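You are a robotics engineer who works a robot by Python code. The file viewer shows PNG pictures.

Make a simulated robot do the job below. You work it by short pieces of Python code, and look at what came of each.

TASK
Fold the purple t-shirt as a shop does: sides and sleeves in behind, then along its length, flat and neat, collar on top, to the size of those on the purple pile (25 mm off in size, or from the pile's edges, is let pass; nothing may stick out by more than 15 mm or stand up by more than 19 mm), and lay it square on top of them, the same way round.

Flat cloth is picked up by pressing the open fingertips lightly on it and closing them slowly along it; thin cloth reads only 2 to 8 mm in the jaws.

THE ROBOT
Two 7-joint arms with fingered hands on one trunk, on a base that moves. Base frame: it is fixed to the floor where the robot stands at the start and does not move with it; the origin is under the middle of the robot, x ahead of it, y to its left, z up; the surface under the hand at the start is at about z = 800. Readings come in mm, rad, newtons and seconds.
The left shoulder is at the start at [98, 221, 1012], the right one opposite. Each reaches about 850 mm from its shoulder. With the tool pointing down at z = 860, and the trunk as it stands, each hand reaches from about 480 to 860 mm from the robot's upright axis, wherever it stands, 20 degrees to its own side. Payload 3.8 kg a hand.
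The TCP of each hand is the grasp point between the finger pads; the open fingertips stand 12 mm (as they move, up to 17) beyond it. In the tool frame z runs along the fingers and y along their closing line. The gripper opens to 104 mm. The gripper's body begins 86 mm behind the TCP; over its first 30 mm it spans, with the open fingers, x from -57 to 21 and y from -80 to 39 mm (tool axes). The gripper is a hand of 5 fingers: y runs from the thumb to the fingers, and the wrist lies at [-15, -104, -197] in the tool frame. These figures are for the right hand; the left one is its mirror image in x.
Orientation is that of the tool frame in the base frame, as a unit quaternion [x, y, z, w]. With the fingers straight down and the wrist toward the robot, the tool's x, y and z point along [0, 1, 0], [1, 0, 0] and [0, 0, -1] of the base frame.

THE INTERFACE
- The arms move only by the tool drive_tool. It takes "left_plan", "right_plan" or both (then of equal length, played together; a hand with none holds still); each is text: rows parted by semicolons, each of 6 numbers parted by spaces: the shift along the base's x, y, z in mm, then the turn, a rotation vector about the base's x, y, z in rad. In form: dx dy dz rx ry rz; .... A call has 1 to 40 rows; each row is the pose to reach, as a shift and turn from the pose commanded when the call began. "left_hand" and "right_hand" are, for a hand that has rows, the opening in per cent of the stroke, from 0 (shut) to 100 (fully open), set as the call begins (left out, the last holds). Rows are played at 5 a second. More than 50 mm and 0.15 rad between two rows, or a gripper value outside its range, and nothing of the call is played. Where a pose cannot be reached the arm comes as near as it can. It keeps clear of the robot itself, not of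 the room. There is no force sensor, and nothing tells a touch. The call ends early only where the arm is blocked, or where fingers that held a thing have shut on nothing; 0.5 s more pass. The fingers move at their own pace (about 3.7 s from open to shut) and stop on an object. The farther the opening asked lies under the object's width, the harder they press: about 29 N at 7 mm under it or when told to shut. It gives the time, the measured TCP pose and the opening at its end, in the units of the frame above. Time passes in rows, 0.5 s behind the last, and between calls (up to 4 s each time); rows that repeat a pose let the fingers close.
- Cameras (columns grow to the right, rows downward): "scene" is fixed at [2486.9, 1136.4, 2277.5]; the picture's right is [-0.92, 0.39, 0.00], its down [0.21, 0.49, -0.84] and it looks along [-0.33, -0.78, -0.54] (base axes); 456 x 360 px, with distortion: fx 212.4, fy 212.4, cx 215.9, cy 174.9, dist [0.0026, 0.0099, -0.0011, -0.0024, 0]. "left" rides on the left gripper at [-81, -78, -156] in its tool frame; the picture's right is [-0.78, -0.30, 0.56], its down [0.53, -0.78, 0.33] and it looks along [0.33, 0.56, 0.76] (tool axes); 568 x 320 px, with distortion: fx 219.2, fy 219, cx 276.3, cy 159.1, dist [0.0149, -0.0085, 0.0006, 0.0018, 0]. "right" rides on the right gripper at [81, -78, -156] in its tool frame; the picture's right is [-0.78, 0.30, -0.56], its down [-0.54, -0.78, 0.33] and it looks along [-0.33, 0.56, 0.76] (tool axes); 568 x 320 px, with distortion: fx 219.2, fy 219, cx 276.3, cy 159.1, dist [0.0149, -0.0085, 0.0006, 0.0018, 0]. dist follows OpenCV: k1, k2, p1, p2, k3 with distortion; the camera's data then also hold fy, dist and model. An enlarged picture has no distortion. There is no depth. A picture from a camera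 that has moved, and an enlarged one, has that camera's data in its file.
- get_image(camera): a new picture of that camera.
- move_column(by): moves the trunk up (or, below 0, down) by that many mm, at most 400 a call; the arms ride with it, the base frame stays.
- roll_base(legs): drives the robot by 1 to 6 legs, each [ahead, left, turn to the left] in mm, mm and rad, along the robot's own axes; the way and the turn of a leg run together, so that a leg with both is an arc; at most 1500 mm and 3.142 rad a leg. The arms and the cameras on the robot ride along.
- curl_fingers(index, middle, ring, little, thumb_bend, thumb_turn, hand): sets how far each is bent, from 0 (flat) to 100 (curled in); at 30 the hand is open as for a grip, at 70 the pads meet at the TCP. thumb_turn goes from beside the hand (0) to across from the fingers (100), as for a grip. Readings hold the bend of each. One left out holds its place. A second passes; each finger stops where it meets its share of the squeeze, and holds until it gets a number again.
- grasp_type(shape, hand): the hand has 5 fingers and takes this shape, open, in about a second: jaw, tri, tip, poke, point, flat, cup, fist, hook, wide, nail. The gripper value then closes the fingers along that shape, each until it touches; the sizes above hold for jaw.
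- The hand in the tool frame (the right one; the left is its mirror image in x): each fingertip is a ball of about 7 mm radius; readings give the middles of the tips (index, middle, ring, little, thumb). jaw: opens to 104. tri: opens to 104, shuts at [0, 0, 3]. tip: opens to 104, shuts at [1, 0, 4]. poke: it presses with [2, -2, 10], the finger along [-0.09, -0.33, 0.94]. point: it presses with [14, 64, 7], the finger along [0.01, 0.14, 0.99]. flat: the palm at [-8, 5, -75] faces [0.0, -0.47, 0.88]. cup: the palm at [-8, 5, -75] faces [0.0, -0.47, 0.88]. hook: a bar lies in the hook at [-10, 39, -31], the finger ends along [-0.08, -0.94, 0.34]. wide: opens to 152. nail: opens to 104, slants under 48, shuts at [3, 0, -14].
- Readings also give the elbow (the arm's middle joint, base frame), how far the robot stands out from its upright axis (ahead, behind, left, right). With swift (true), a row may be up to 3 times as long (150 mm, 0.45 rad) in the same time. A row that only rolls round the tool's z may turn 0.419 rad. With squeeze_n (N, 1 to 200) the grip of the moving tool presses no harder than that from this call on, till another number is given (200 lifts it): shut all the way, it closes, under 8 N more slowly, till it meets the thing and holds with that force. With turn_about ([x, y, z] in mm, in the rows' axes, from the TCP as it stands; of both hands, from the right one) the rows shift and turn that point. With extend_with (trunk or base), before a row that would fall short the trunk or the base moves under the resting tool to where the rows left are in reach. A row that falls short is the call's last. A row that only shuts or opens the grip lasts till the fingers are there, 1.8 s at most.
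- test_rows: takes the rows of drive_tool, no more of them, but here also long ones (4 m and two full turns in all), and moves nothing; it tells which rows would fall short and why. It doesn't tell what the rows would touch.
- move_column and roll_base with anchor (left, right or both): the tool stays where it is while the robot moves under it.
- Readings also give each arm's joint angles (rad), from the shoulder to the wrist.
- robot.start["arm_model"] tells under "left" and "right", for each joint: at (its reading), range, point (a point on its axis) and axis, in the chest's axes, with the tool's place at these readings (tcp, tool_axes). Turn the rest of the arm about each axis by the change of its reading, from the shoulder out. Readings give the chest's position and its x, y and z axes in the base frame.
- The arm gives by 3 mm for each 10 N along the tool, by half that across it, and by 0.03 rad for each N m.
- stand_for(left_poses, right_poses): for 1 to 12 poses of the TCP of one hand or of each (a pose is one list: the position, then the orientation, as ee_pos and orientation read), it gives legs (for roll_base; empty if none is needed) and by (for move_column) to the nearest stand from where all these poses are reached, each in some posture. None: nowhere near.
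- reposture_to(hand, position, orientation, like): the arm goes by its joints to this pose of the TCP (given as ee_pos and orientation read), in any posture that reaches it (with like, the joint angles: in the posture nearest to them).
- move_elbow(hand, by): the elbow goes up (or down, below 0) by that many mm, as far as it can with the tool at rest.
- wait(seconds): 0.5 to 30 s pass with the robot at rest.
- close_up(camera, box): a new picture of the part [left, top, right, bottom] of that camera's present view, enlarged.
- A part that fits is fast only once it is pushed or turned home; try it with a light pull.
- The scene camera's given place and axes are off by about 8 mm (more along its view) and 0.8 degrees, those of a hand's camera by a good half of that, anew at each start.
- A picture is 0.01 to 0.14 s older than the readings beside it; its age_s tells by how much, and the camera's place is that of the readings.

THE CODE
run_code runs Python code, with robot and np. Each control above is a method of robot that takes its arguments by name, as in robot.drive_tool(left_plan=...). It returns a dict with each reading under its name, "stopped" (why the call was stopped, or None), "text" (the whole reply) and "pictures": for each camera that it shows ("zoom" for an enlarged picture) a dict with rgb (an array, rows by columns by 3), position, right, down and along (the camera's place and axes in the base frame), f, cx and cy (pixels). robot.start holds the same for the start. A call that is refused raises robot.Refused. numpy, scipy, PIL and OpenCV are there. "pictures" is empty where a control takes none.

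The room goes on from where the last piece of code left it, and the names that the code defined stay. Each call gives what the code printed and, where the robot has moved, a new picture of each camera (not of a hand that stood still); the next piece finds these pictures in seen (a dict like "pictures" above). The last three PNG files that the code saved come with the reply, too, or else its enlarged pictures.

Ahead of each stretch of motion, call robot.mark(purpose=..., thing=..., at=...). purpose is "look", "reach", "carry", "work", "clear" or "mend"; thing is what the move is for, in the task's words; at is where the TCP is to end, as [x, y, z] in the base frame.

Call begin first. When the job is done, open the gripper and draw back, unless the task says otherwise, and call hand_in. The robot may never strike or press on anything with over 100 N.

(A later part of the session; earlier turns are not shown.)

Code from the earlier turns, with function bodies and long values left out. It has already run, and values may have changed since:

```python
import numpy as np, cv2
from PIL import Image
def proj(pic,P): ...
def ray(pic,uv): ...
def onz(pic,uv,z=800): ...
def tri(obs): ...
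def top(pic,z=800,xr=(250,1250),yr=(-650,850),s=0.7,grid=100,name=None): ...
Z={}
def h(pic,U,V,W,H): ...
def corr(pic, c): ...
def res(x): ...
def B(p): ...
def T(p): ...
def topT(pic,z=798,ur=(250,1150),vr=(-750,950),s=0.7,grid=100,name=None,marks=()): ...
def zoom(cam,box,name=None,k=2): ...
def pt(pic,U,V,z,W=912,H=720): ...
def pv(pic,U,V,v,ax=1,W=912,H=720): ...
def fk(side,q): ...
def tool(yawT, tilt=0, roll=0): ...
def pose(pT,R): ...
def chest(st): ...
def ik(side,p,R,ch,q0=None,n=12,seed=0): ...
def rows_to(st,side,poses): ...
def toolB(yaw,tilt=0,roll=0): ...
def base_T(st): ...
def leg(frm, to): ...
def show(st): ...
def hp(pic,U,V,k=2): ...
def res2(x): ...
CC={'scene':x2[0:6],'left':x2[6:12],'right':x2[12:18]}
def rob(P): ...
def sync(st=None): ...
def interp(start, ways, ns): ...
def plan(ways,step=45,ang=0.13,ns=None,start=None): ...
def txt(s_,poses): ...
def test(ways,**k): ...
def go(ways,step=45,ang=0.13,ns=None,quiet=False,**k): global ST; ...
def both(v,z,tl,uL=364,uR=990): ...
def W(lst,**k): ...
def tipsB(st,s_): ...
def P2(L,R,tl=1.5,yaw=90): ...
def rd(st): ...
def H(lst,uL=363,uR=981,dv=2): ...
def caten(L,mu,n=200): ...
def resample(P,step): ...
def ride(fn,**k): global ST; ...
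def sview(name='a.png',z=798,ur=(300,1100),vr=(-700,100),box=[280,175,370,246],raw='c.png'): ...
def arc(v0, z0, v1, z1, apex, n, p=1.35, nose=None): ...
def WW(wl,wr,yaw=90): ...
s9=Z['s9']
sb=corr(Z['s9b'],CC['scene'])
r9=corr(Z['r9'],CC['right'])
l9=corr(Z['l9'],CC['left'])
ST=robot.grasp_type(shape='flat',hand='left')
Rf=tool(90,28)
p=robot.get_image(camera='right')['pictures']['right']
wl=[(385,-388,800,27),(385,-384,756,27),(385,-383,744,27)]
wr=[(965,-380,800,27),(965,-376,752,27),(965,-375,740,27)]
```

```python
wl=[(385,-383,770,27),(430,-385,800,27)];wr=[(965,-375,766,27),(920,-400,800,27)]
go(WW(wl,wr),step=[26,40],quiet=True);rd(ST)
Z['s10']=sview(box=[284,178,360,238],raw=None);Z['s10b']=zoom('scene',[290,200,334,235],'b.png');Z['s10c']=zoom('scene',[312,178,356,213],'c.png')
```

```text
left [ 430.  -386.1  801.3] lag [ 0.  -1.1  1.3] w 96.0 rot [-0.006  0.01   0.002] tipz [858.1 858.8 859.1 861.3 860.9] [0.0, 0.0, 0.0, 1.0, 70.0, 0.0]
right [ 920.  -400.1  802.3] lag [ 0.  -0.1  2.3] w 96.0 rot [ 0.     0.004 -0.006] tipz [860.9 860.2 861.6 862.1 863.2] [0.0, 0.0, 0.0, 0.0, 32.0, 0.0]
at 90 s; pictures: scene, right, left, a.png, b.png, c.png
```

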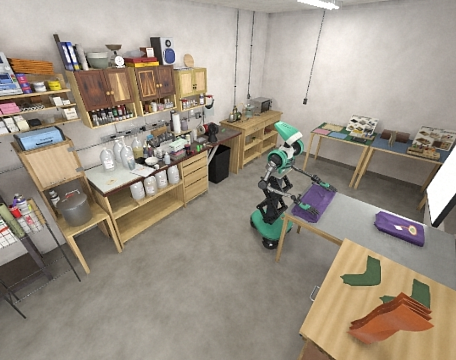

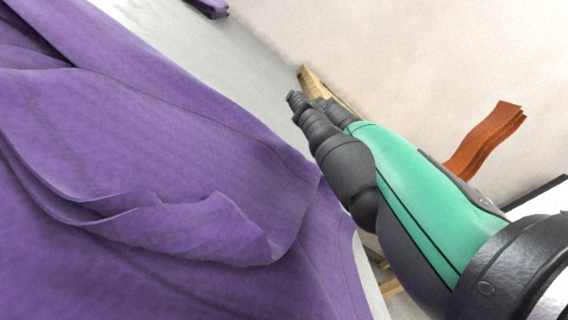

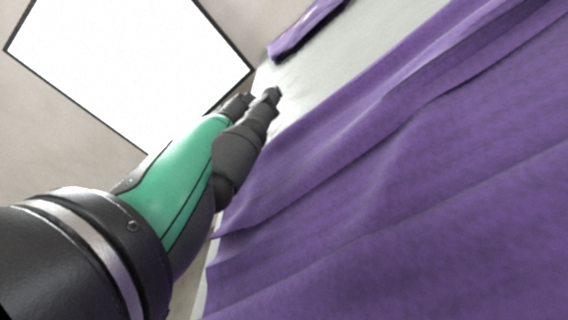

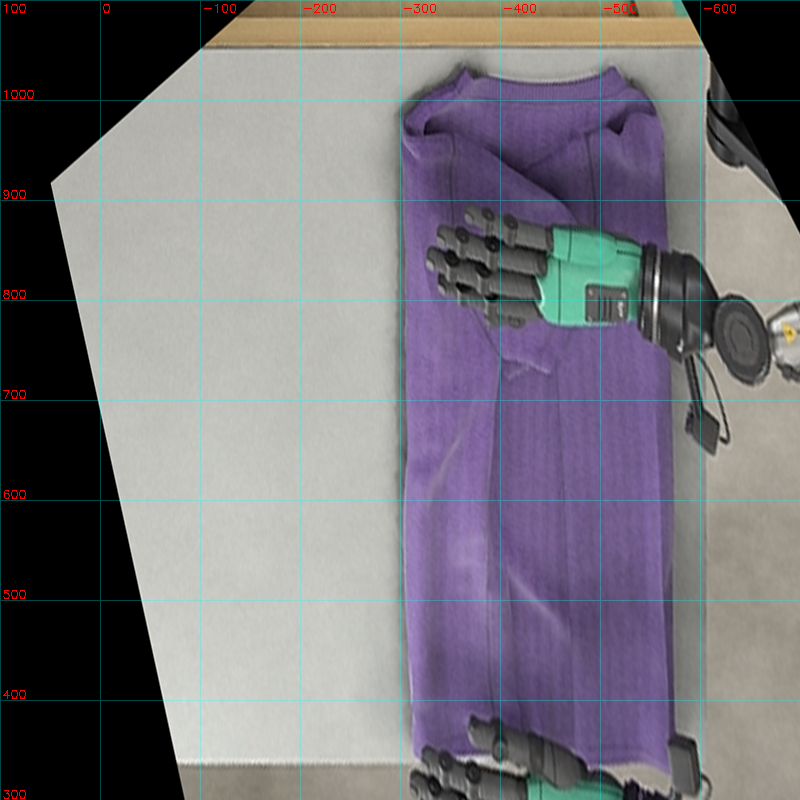

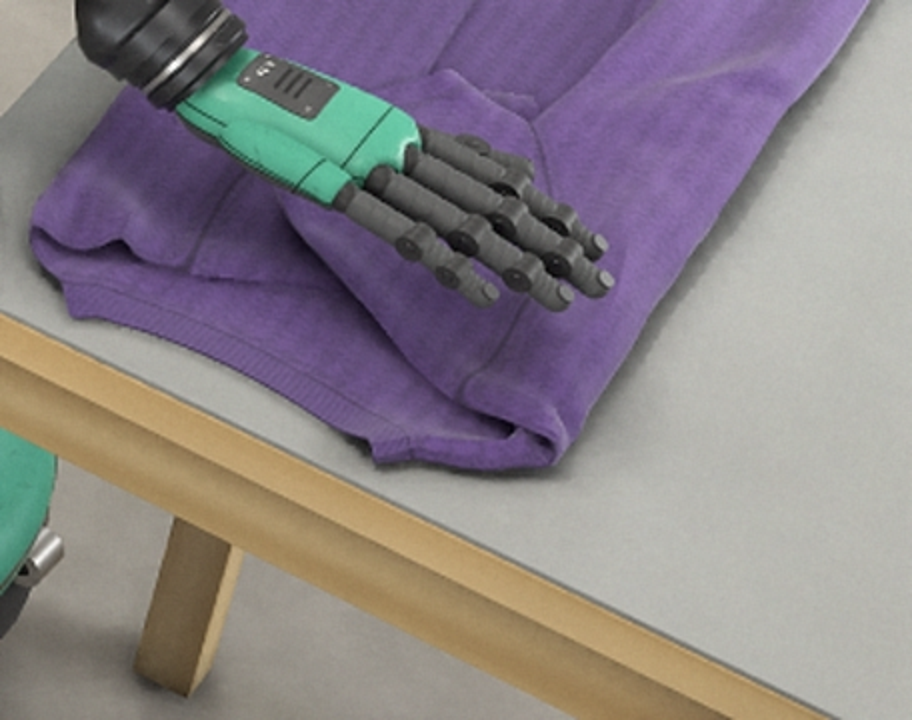

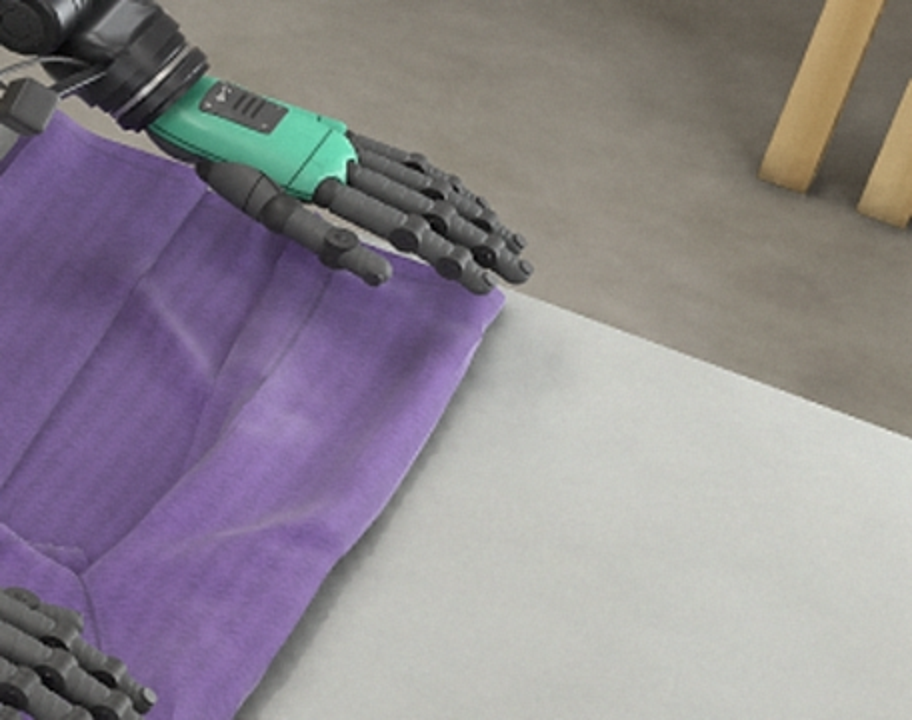

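```python
def pats(spots,zup=783,tl=27):
    # spots: list of ((uL,vL,zL,yawL),(uR,vR,zR,yawR))
    wl=[];wr=[];ns=[]
    for L_,R_ in spots:
        for w_,s_ in ((wl,L_),(wr,R_)):
            u,v,z,y=s_; dz=z-(744 if w_ is wl else 740)
            w_+=[(u,v,zup+dz,tl,y),(u,v,z+8,tl,y),(u,v,z,tl,y),(u,v,z,tl,y),(u,v,zup+dz-4,tl,y)]
    return WW(wl,wr)
w=pats([((495,-378,744,90),(735,-376,741,90)),((610,-376,744,90),(855,-376,741,90))])
test(w)
robot.mark(purpose='work',thing='purple t-shirt',at=list(map(float,B([610,-376,744]))))
go(w,step=48,quiet=True);rd(ST)
Z['s11']=sview(box=[284,178,360,238]);
```

```text
every row is in reach
left [ 611.  -377.6  780. ] lag [ 1.  -1.6  1. ] w 96.0 rot [-0.008  0.004  0.   ] tipz [836.8 837.3 838.6 839.6 839.8] [0.0, 0.0, 0.0, 0.0, 70.0, 0.0]
right [ 855.6 -376.8  781.6] lag [ 0.6 -0.8  1.6] w 96.0 rot [-0.004  0.003 -0.006] tipz [839.9 839.2 840.6 841.3 842.3] [0.0, 0.0, 0.0, 0.0, 32.0, 0.0]
at 94 s; pictures: scene, right, left, c.png, a.png
```

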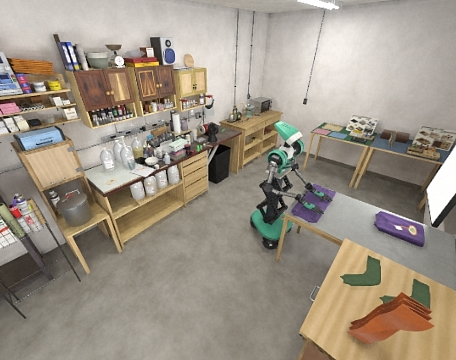

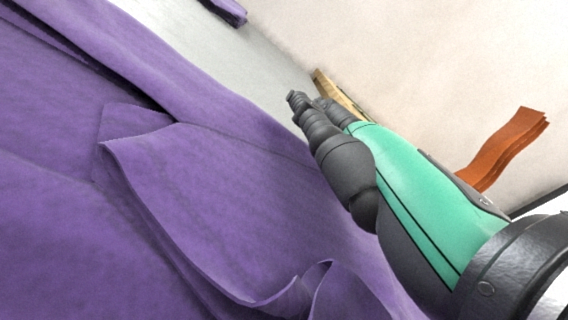

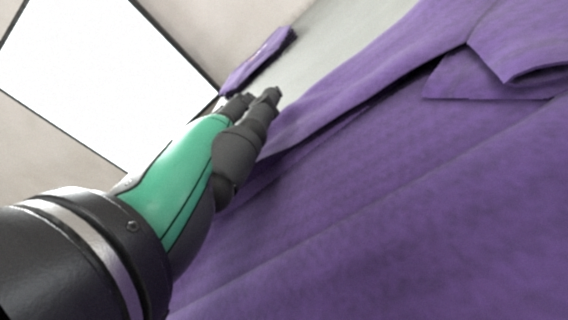

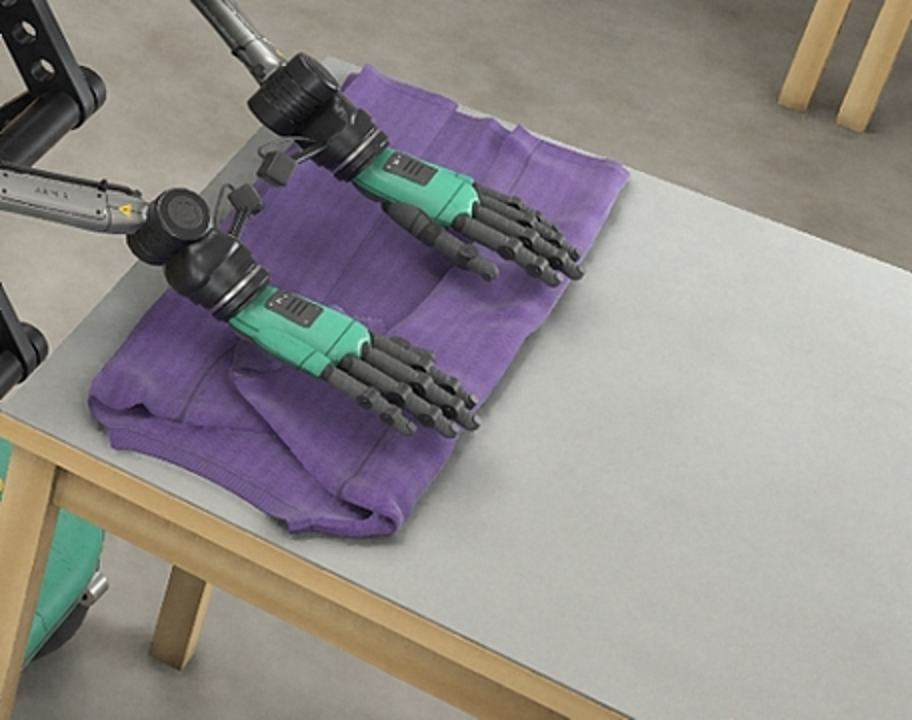

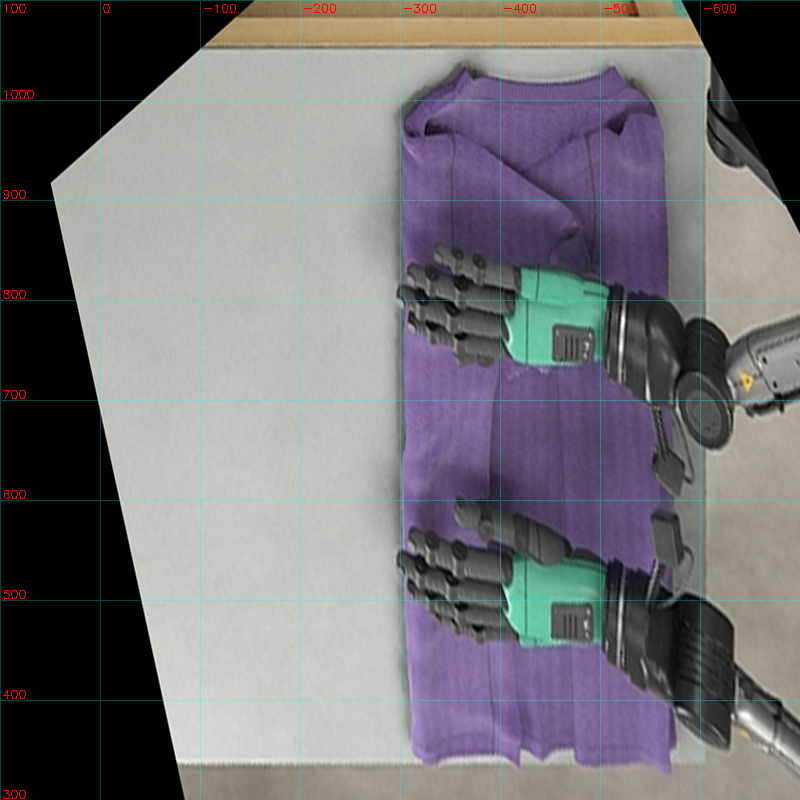

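```python
robot.mark(purpose='work',thing='purple t-shirt',at=list(map(float,B([610,-628,744]))))
ride(robot.roll_base,legs=[[-200,0,0]])
w1=pats([((610,-630,744,90),(850,-628,740,90)),((495,-632,744,90),(735,-628,740,90))])
w2=pats([((385,-632,744,90),(965,-618,740,90)),((385,-485,744,90),(842,-522,742,90))])
test({k:w1[k]+w2[k] for k in w1});
```

```text
stopped: None t 96.4 base [  699.4 -1061.7    89.9] trunk [-339.0, 117.0] chest [  701. -1078.  1269.] out [580.0, 380.0, 360.0, 420.0]
left T [ 608.9 -579.1  779.5] w 96.0 q [-0.024, 0.264, -0.588, 1.642, -0.784, -0.661, 1.145] elb [  420. -1031.   980.]
right T [ 852.7 -577.8  781.1] w 96.0 q [-0.007, 0.464, -0.606, 1.691, -0.684, -0.63, 1.239] elb [ 1038. -1029.   998.]
[]
every row is in reach
at 96 s; pictures: scene, right, left
```

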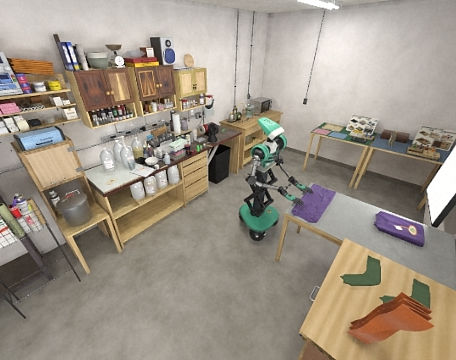

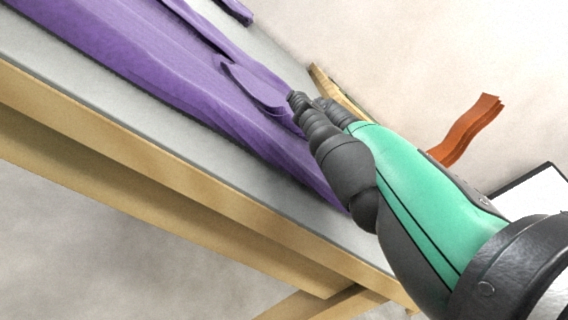

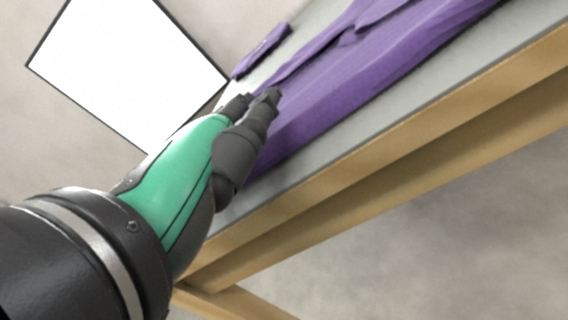

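```python
go(w1,step=48,quiet=True);rd(ST)
robot.mark(purpose='work',thing='purple t-shirt',at=list(map(float,B([385,-485,744]))))
go(w2,step=48,quiet=True);rd(ST)
Z['s12']=sview(box=[284,178,360,238]);
```

```text
left [ 496.  -634.5  780.7] lag [ 1.  -2.5  1.7] w 96.0 rot [-0.008  0.004  0.   ] tipz [837.5 838.1 839.3 840.3 840.5] [0.0, 0.0, 0.0, 0.0, 70.0, 0.0]
right [ 735.7 -630.   781.4] lag [ 0.7 -2.   2.4] w 96.0 rot [ 0.     0.003 -0.002] tipz [840.  839.9 840.2 841.3 842.2] [0.0, 0.0, 0.0, 0.0, 32.0, 0.0]
left [ 385.6 -487.5  780.1] lag [ 0.6 -2.5  1.1] w 96.0 rot [-0.008  0.004  0.   ] tipz [836.9 837.5 838.7 839.7 839.9] [1.0, 0.0, 0.0, 0.0, 70.0, 0.0]
right [ 842.2 -524.   783. ] lag [ 0.2 -2.   2. ] w 96.0 rot [-0.004  0.002 -0.002] tipz [841.3 841.1 841.7 842.7 843.7] [0.0, 0.0, 0.0, 0.0, 32.0, 0.0]
at 103 s; pictures: scene, right, left, c.png, a.png
```

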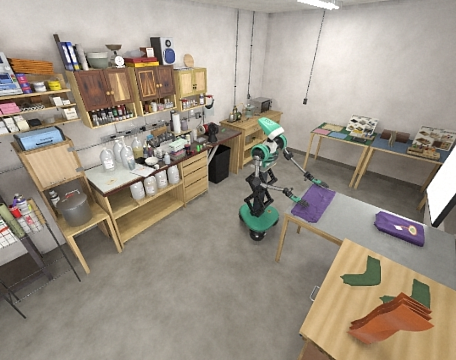

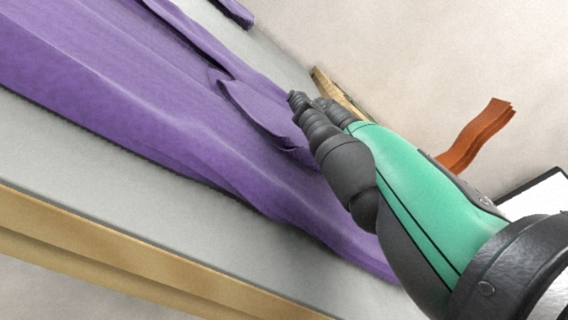

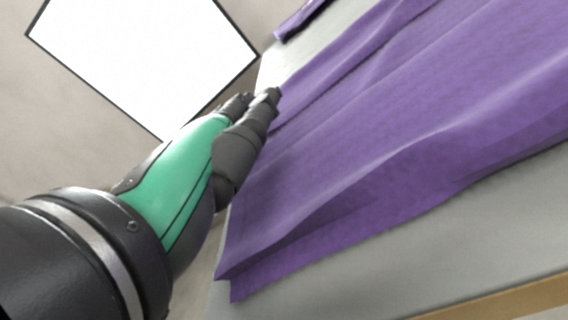

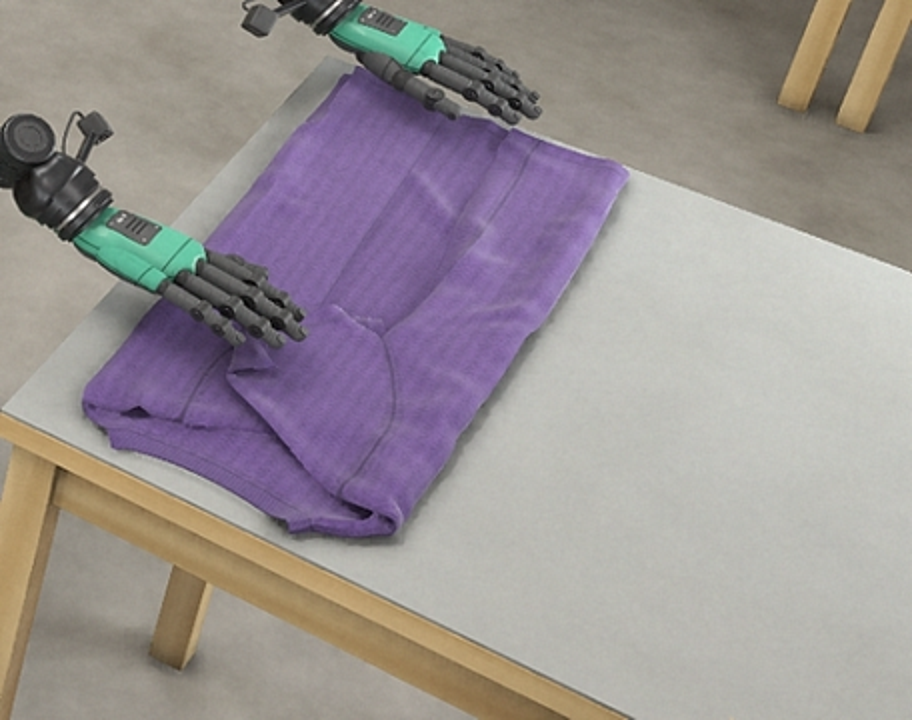

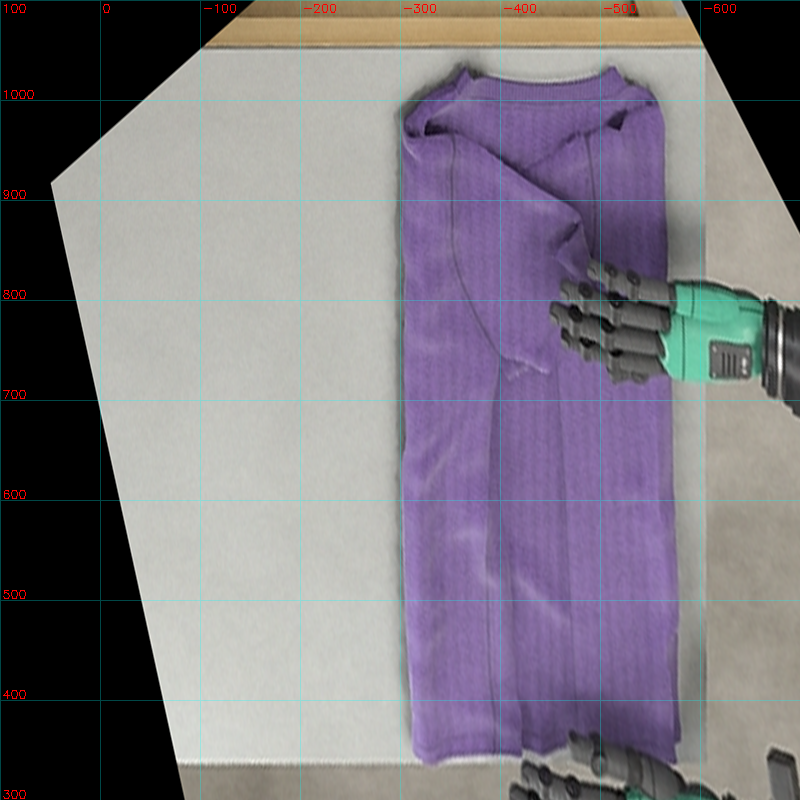

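```python
robot.mark(purpose='reach',thing='purple t-shirt',at=list(map(float,B([335,-333,810]))))
bu,bv,bh_=base_T(ST)
w=WW([(420,-520,850,30),(bu-114,bv+450,920,40)],[(835,-540,850,30),(bu+114,bv+450,920,40)])
test(w)
go(w,step=45,quiet=True)
ST=robot.grasp_type(shape='jaw',hand='right');ST=robot.grasp_type(shape='jaw',hand='left');show(ST)
Lg=leg(base_T(ST),(-150,-446,0));print(Lg)
ride(robot.roll_base,legs=[Lg]);
```

```text
every row is in reach
stopped: None t 107.1 base [  699.5 -1061.6    89.9] trunk [-339.0, 117.0] chest [  701. -1079.  1268.] out [510.0, 380.0, 430.0, 430.0]
left T [ 586.3 -614.4  921.9] w 97.0 q [-0.115, 0.564, -0.654, 2.14, -0.855, -0.869, 1.255] elb [  339. -1054.  1010.]
right T [ 814.3 -613.   922.1] w 103.4 q [-0.115, 0.539, -0.653, 2.129, -0.864, -0.855, 1.248] elb [ 1057. -1057.  1007.]
[-184.82732294823361, 1150.132833405517, -1.5686490040093948]
stopped: None t 114.8 base [-145.8 -441.2   -0.6] trunk [-339.0, 117.0] chest [-164. -441. 1268.] out [510.0, 360.0, 430.0, 430.0]
left T [ 302.2 -328.5  921.4] w 101.5 q [-0.113, 0.562, -0.656, 2.138, -0.855, -0.867, 1.255] elb [-136.  -79. 1010.]
right T [ 301.9 -556.5  921.8] w 103.4 q [-0.115, 0.539, -0.653, 2.129, -0.866, -0.855, 1.248] elb [-143. -796. 1007.]
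['cut short: leg 1']
at 115 s; pictures: scene, right, left
```

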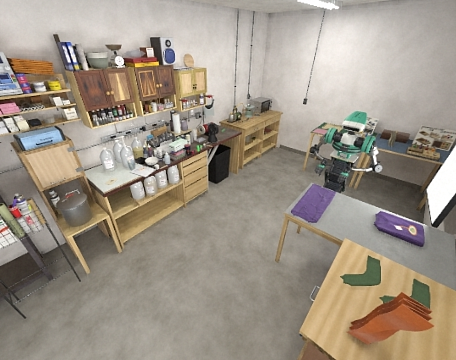

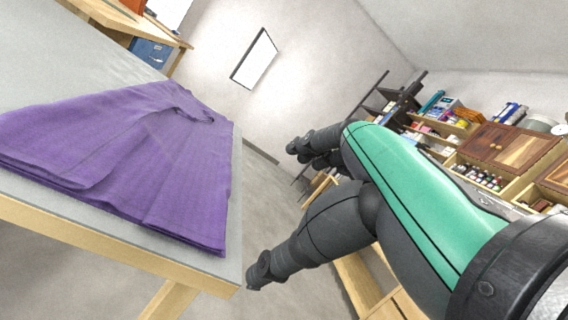

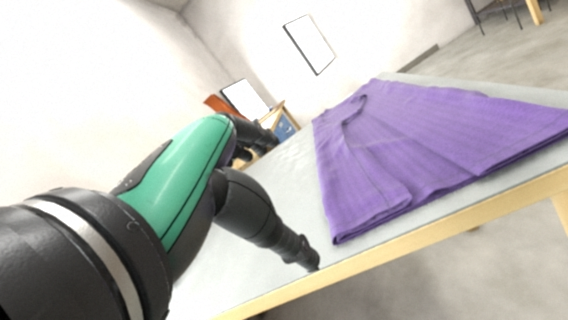

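```python
S13=seen
Z['l13']=zoom('left',[310,90,568,270],'a.png');Z['r13']=zoom('right',[0,130,270,310],'b.png')
a=topT(corr(S13['left'],CC['left']),z=800,ur=(300,500),vr=(-630,-270),s=3,grid=50)
b=topT(corr(S13['right'],CC['right']),z=798,ur=(300,500),vr=(-630,-270),s=3,grid=50)
Image.fromarray(np.vstack([a,b])).save('c.png')
```

```text
at 115 s; pictures: a.png, b.png, c.png
```

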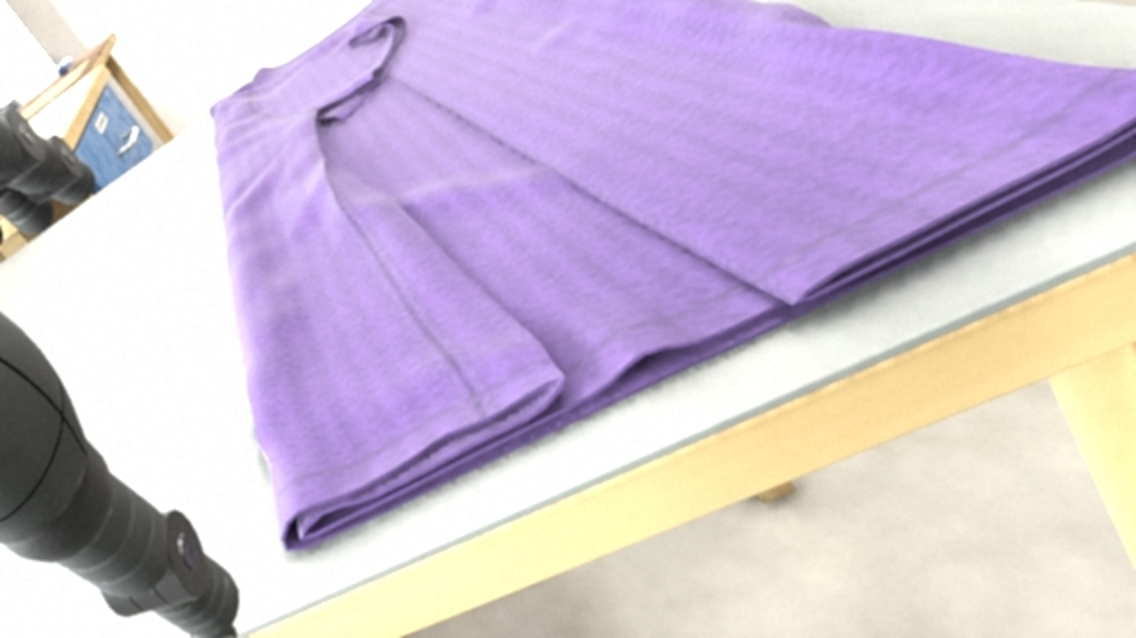

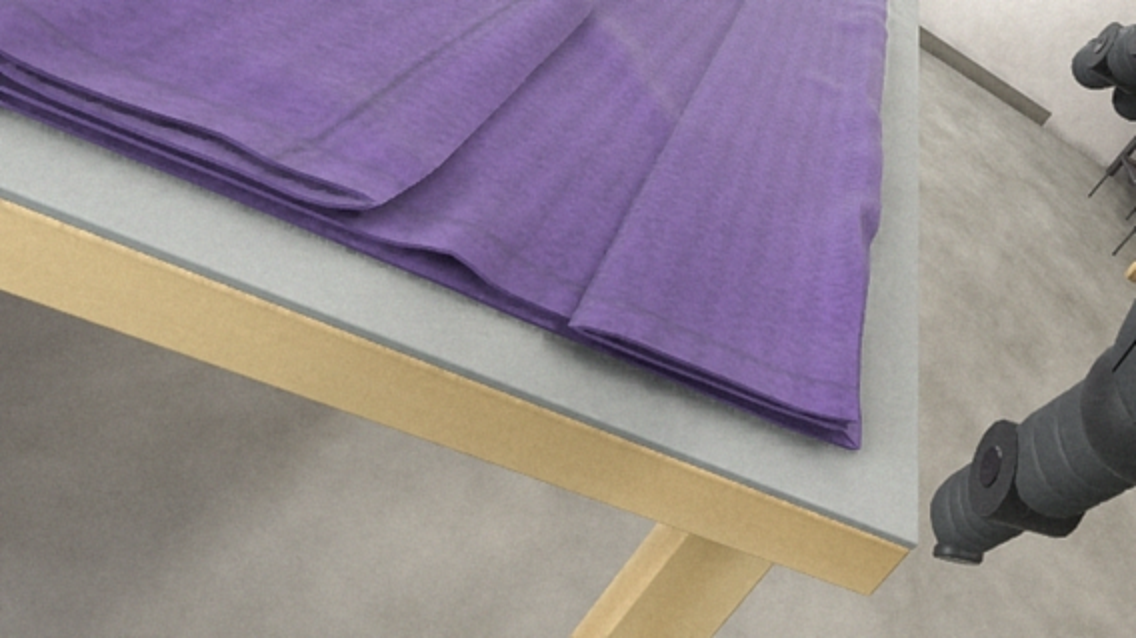

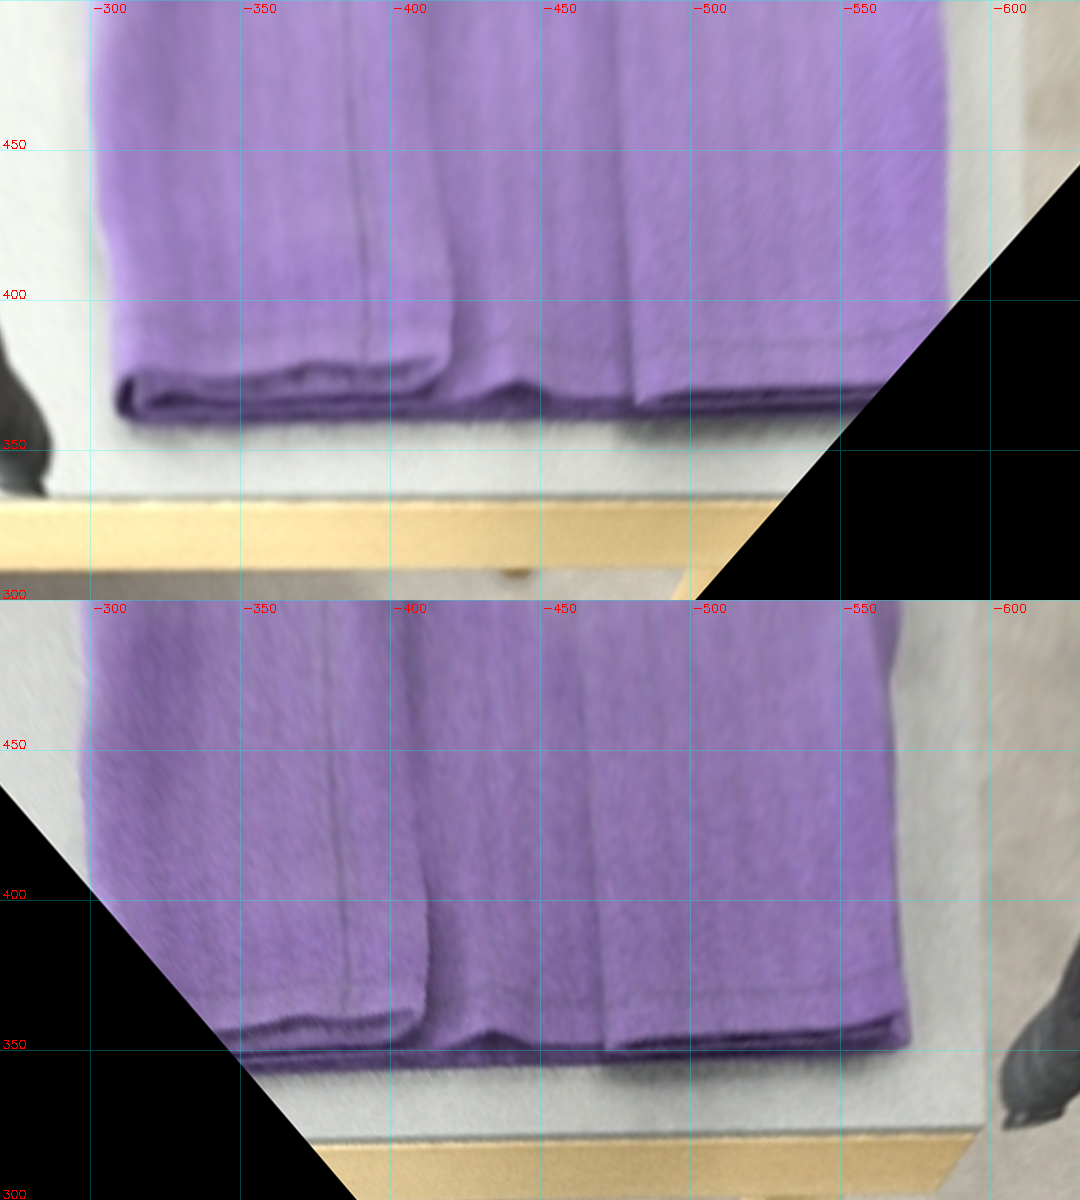

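```python
def fing(u,v,zb,tl,op=104,yaw=0):
    # TCP (table frame) that puts the middle fingertip's bottom at (u,v,zb)
    y=op/2+6.7; t=np.radians(tl)
    f=y*np.cos(t)+3.7*np.sin(t); up=y*np.sin(t)-3.7*np.cos(t)
    a=np.radians(yaw)
    return (u-f*np.cos(a),v-f*np.sin(a),zb+7-up,tl,yaw)
vL,vR=-334,-549
wl=[fing(402,vL,830,40),fing(402,vL,809,40),fing(402,vL,803,40)];wr=[fing(392,vR,826,40),fing(392,vR,805,40),fing(392,vR,799,40)]
test(WW(wl+[fing(345,vL,803,40),(322,vL,808,55,0),(290,vL,1200,10,0)],wr+[fing(335,vR,799,40),(312,vR,804,55,0),(280,vR,1200,10,0)]))
robot.mark(purpose='reach',thing='purple t-shirt',at=list(map(float,B(wl[-1][:3]))))
go(WW(wl,wr),step=[40,12,3],quiet=True);rd(ST)
zoom('left',[200,90,440,270],'a.png');zoom('right',[150,90,390,270],'b.png');
```

```text
every row is in reach
left [ 352.1 -334.5  777.4] lag [-2.6 -0.5  2.3] w 101.5 rot [ 0.003  0.008 -0.003] tipz [805.3 805.9 808.  817.7 731.5] [31.0, 30.0, 30.0, 34.0, 30.0, 97.0]
right [ 342.9 -549.1  774.1] lag [-1.7 -0.1  3. ] w 103.6 rot [ 0.002  0.002 -0.004] tipz [802.5 801.6 805.2 817.9 727.9] [30.0, 30.0, 30.0, 30.0, 30.0, 97.0]
at 117 s; pictures: scene, right, left, a.png, b.png
```

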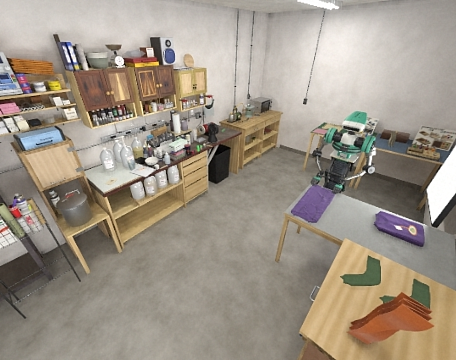

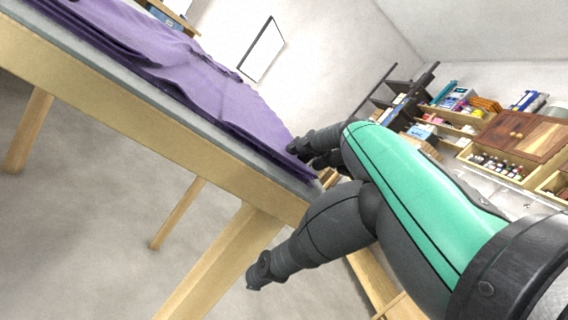

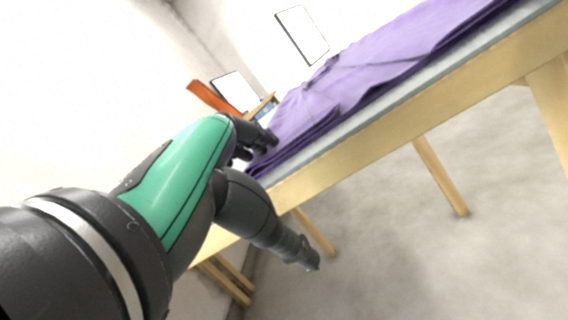

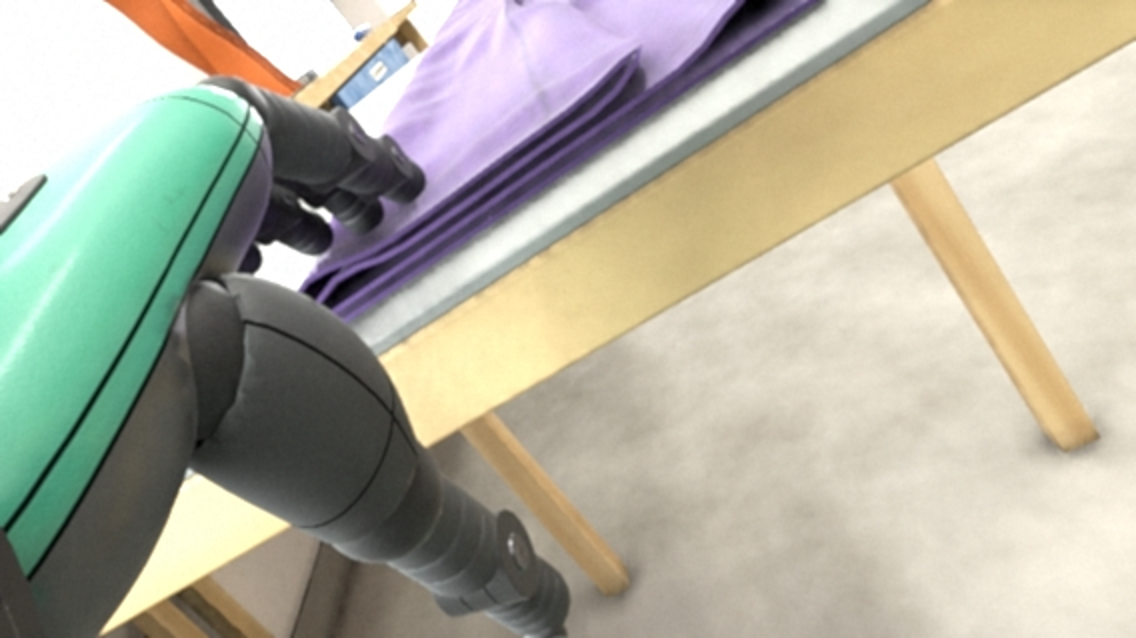

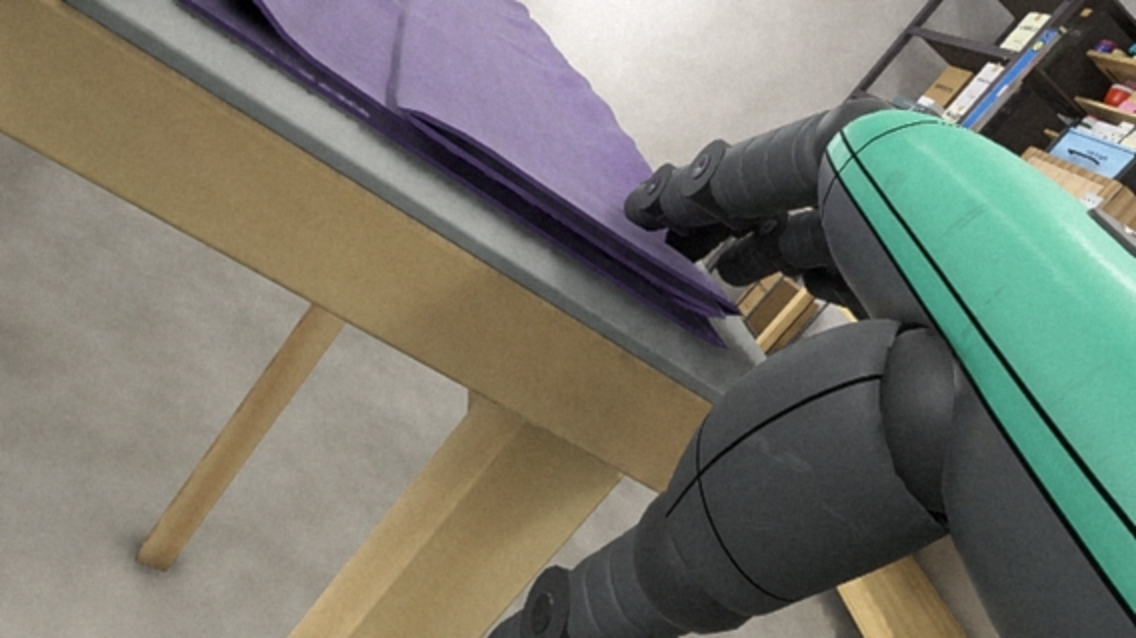

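```python
la=corr(zoom('left',[200,90,440,270]),CC['left']);ra=corr(zoom('right',[150,90,390,270]),CC['right'])
l13=corr(Z['l13'],CC['left']);r13=corr(Z['r13'],CC['right'])
def line_uz(obs):
    A=[];b=[]
    for pic,uv in obs:
        d=T(ray(pic,uv));p=T(pic['position']);n=np.array([d[2],-d[0]]);n/=np.linalg.norm(n);A.append(n);b.append(n@p[[0,2]])
    A=np.array(A);b=np.array(b);x=np.linalg.lstsq(A,b,rcond=None)[0];return x.round(1),(A@x-b).round(1)
print('left edge (laminate bottom)',line_uz([(la,hp(0,381,354)),(la,hp(0,600,217)),(l13,hp(0,252,635)),(l13,hp(0,560,499))]))
print('right edge',line_uz([(ra,hp(0,708,401)),(ra,hp(0,400,210)),(r13,hp(0,912,548)),(r13,hp(0,600,431))]))
for nm,o in dict(Lcorner=[(la,hp(0,637,48)),(l13,hp(0,563,373))],Rcorner=[(ra,hp(0,724,345)),(r13,hp(0,859,448))],Rflap=[(ra,hp(0,392,110)),(r13,hp(0,569,324))]).items():
    P,e=tri(o);print(nm,T(P).round(1),np.round(e,1))
print(T(tipsB(ST,'left')).round(1),T(tipsB(ST,'right')).round(1))
```

```text
left edge (laminate bottom) (array([337.2, 795.2]), array([ 0.2, -0.2, -0.5,  0.5]))
right edge (array([328.6, 790.2]), array([ 0.6, -0.6,  1.1, -1.1]))
Lcorner [ 364.6 -417.8  813.5] [1.8 1.8]
Rcorner [ 357.9 -572.9  794.8] [3. 3.]
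Rflap [ 349.2 -470.5  799.2] [1.6 1.6]
[[ 398.6 -340.6  812.3]
 [ 400.3 -323.7  812.9]
 [ 398.1 -306.5  815. ]
 [ 382.8 -292.6  824.7]
 [ 308.3 -334.7  738.5]] [[ 390.3 -543.2  809.5]
 [ 390.9 -559.8  808.6]
 [ 388.4 -576.5  812.2]
 [ 373.9 -592.1  824.9]
 [ 298.2 -549.5  734.9]]
at 117 s; pictures: 184_zoom.png, 185_zoom.png
```

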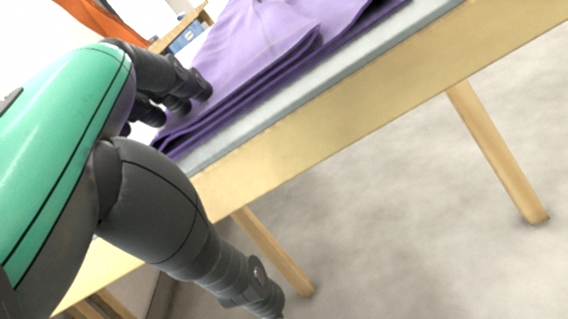

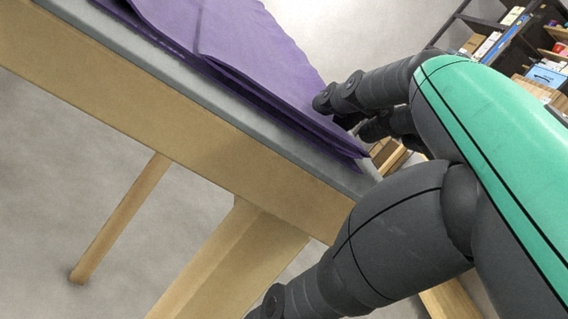

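```python
robot.mark(purpose='work',thing='purple t-shirt',at=list(map(float,B(fing(348,vL,798,40)[:3]))))
go(WW([fing(402,vL,798,40)],[fing(392,vR,793.5,40)]),step=3,quiet=True);rd(ST)
zoom('left',[200,90,440,270],'a.png');zoom('right',[150,90,390,270],'b.png');
```

```text
left [ 351.6 -334.4  773.9] lag [-3.1 -0.4  3.8] w 101.6 rot [ 0.002  0.001 -0.002] tipz [803.9 802.7 804.8 814.4 727.7] [30.0, 29.0, 30.0, 34.0, 30.0, 97.0]
right [ 342.5 -549.2  769.5] lag [-2.2 -0.2  3.9] w 103.9 rot [ 0.002 -0.001 -0.006] tipz [799.9 797.8 800.7 813.4 723.2] [29.0, 29.0, 30.0, 30.0, 30.0, 97.0]
at 118 s; pictures: scene, right, left, a.png, b.png
```

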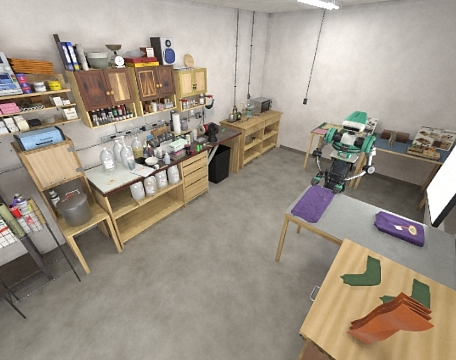

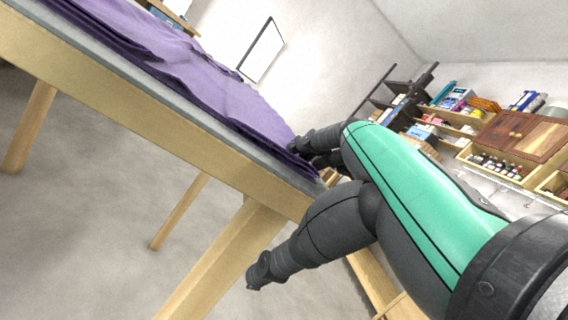

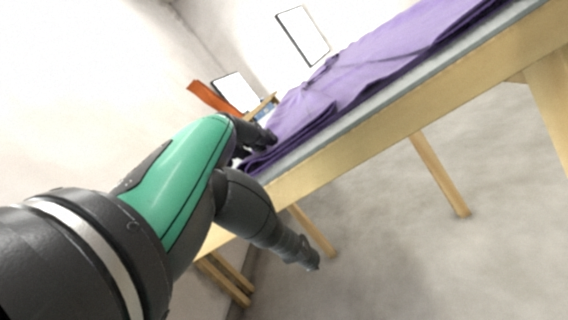

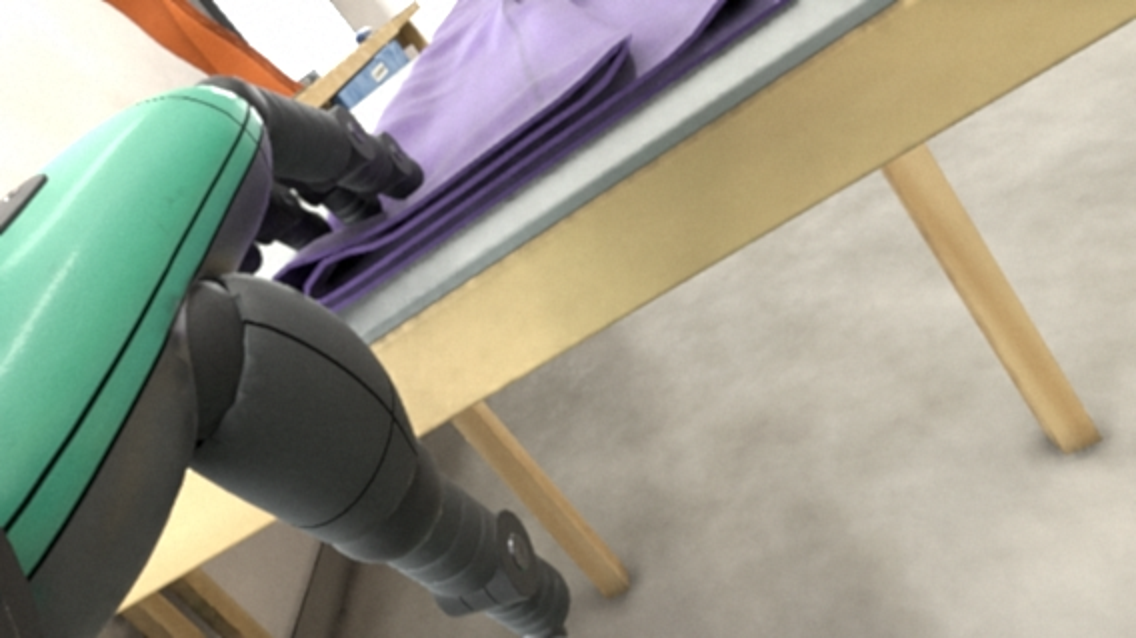

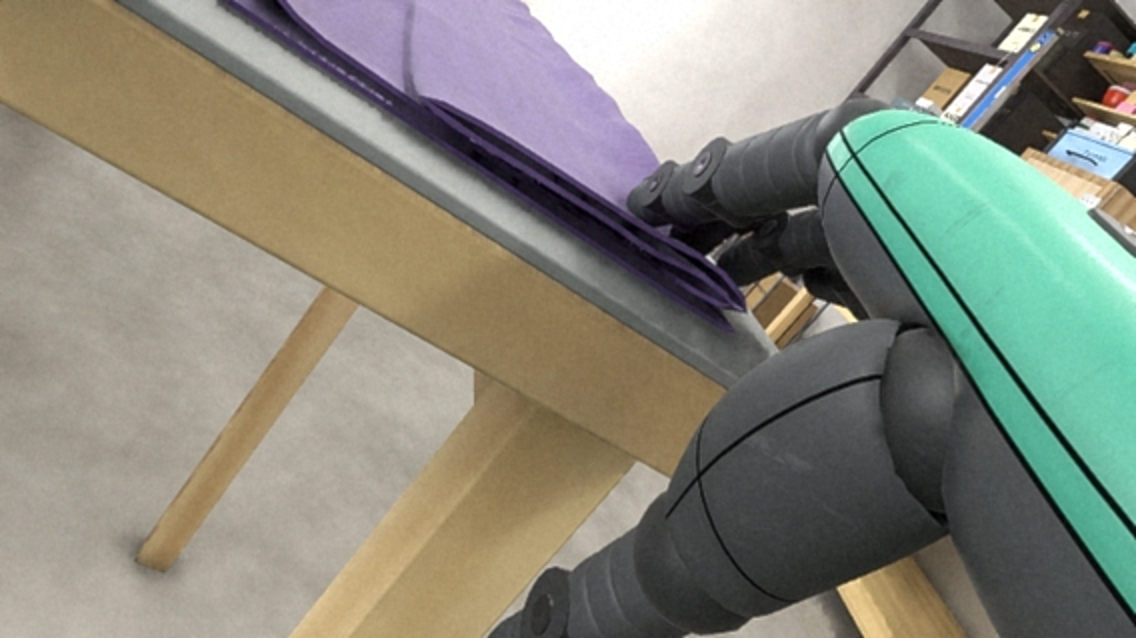

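```python
go(WW([fing(380,vL,798,40)],[fing(370,vR,793.5,40)]),step=8,quiet=True);rd(ST)
zoom('left',[200,90,440,270],'a.png');zoom('right',[150,90,390,270],'b.png');sview(name='c.png',raw=None,box=[284,178,360,238]);
```

```text
left [ 330.6 -334.5  774.1] lag [-2.1 -0.5  4. ] w 101.8 rot [ 0.002  0.001 -0.002] tipz [803.  802.9 805.  814.6 727.9] [30.0, 30.0, 30.0, 34.0, 30.0, 97.0]
right [ 321.5 -548.9  770. ] lag [-1.2  0.1  4.4] w 101.8 rot [ 0.003 -0.002 -0.005] tipz [799.1 797.9 801.3 813.9 723.6] [31.0, 30.0, 30.0, 30.0, 30.0, 97.0]
at 119 s; pictures: scene, right, left, a.png, b.png, c.png
```

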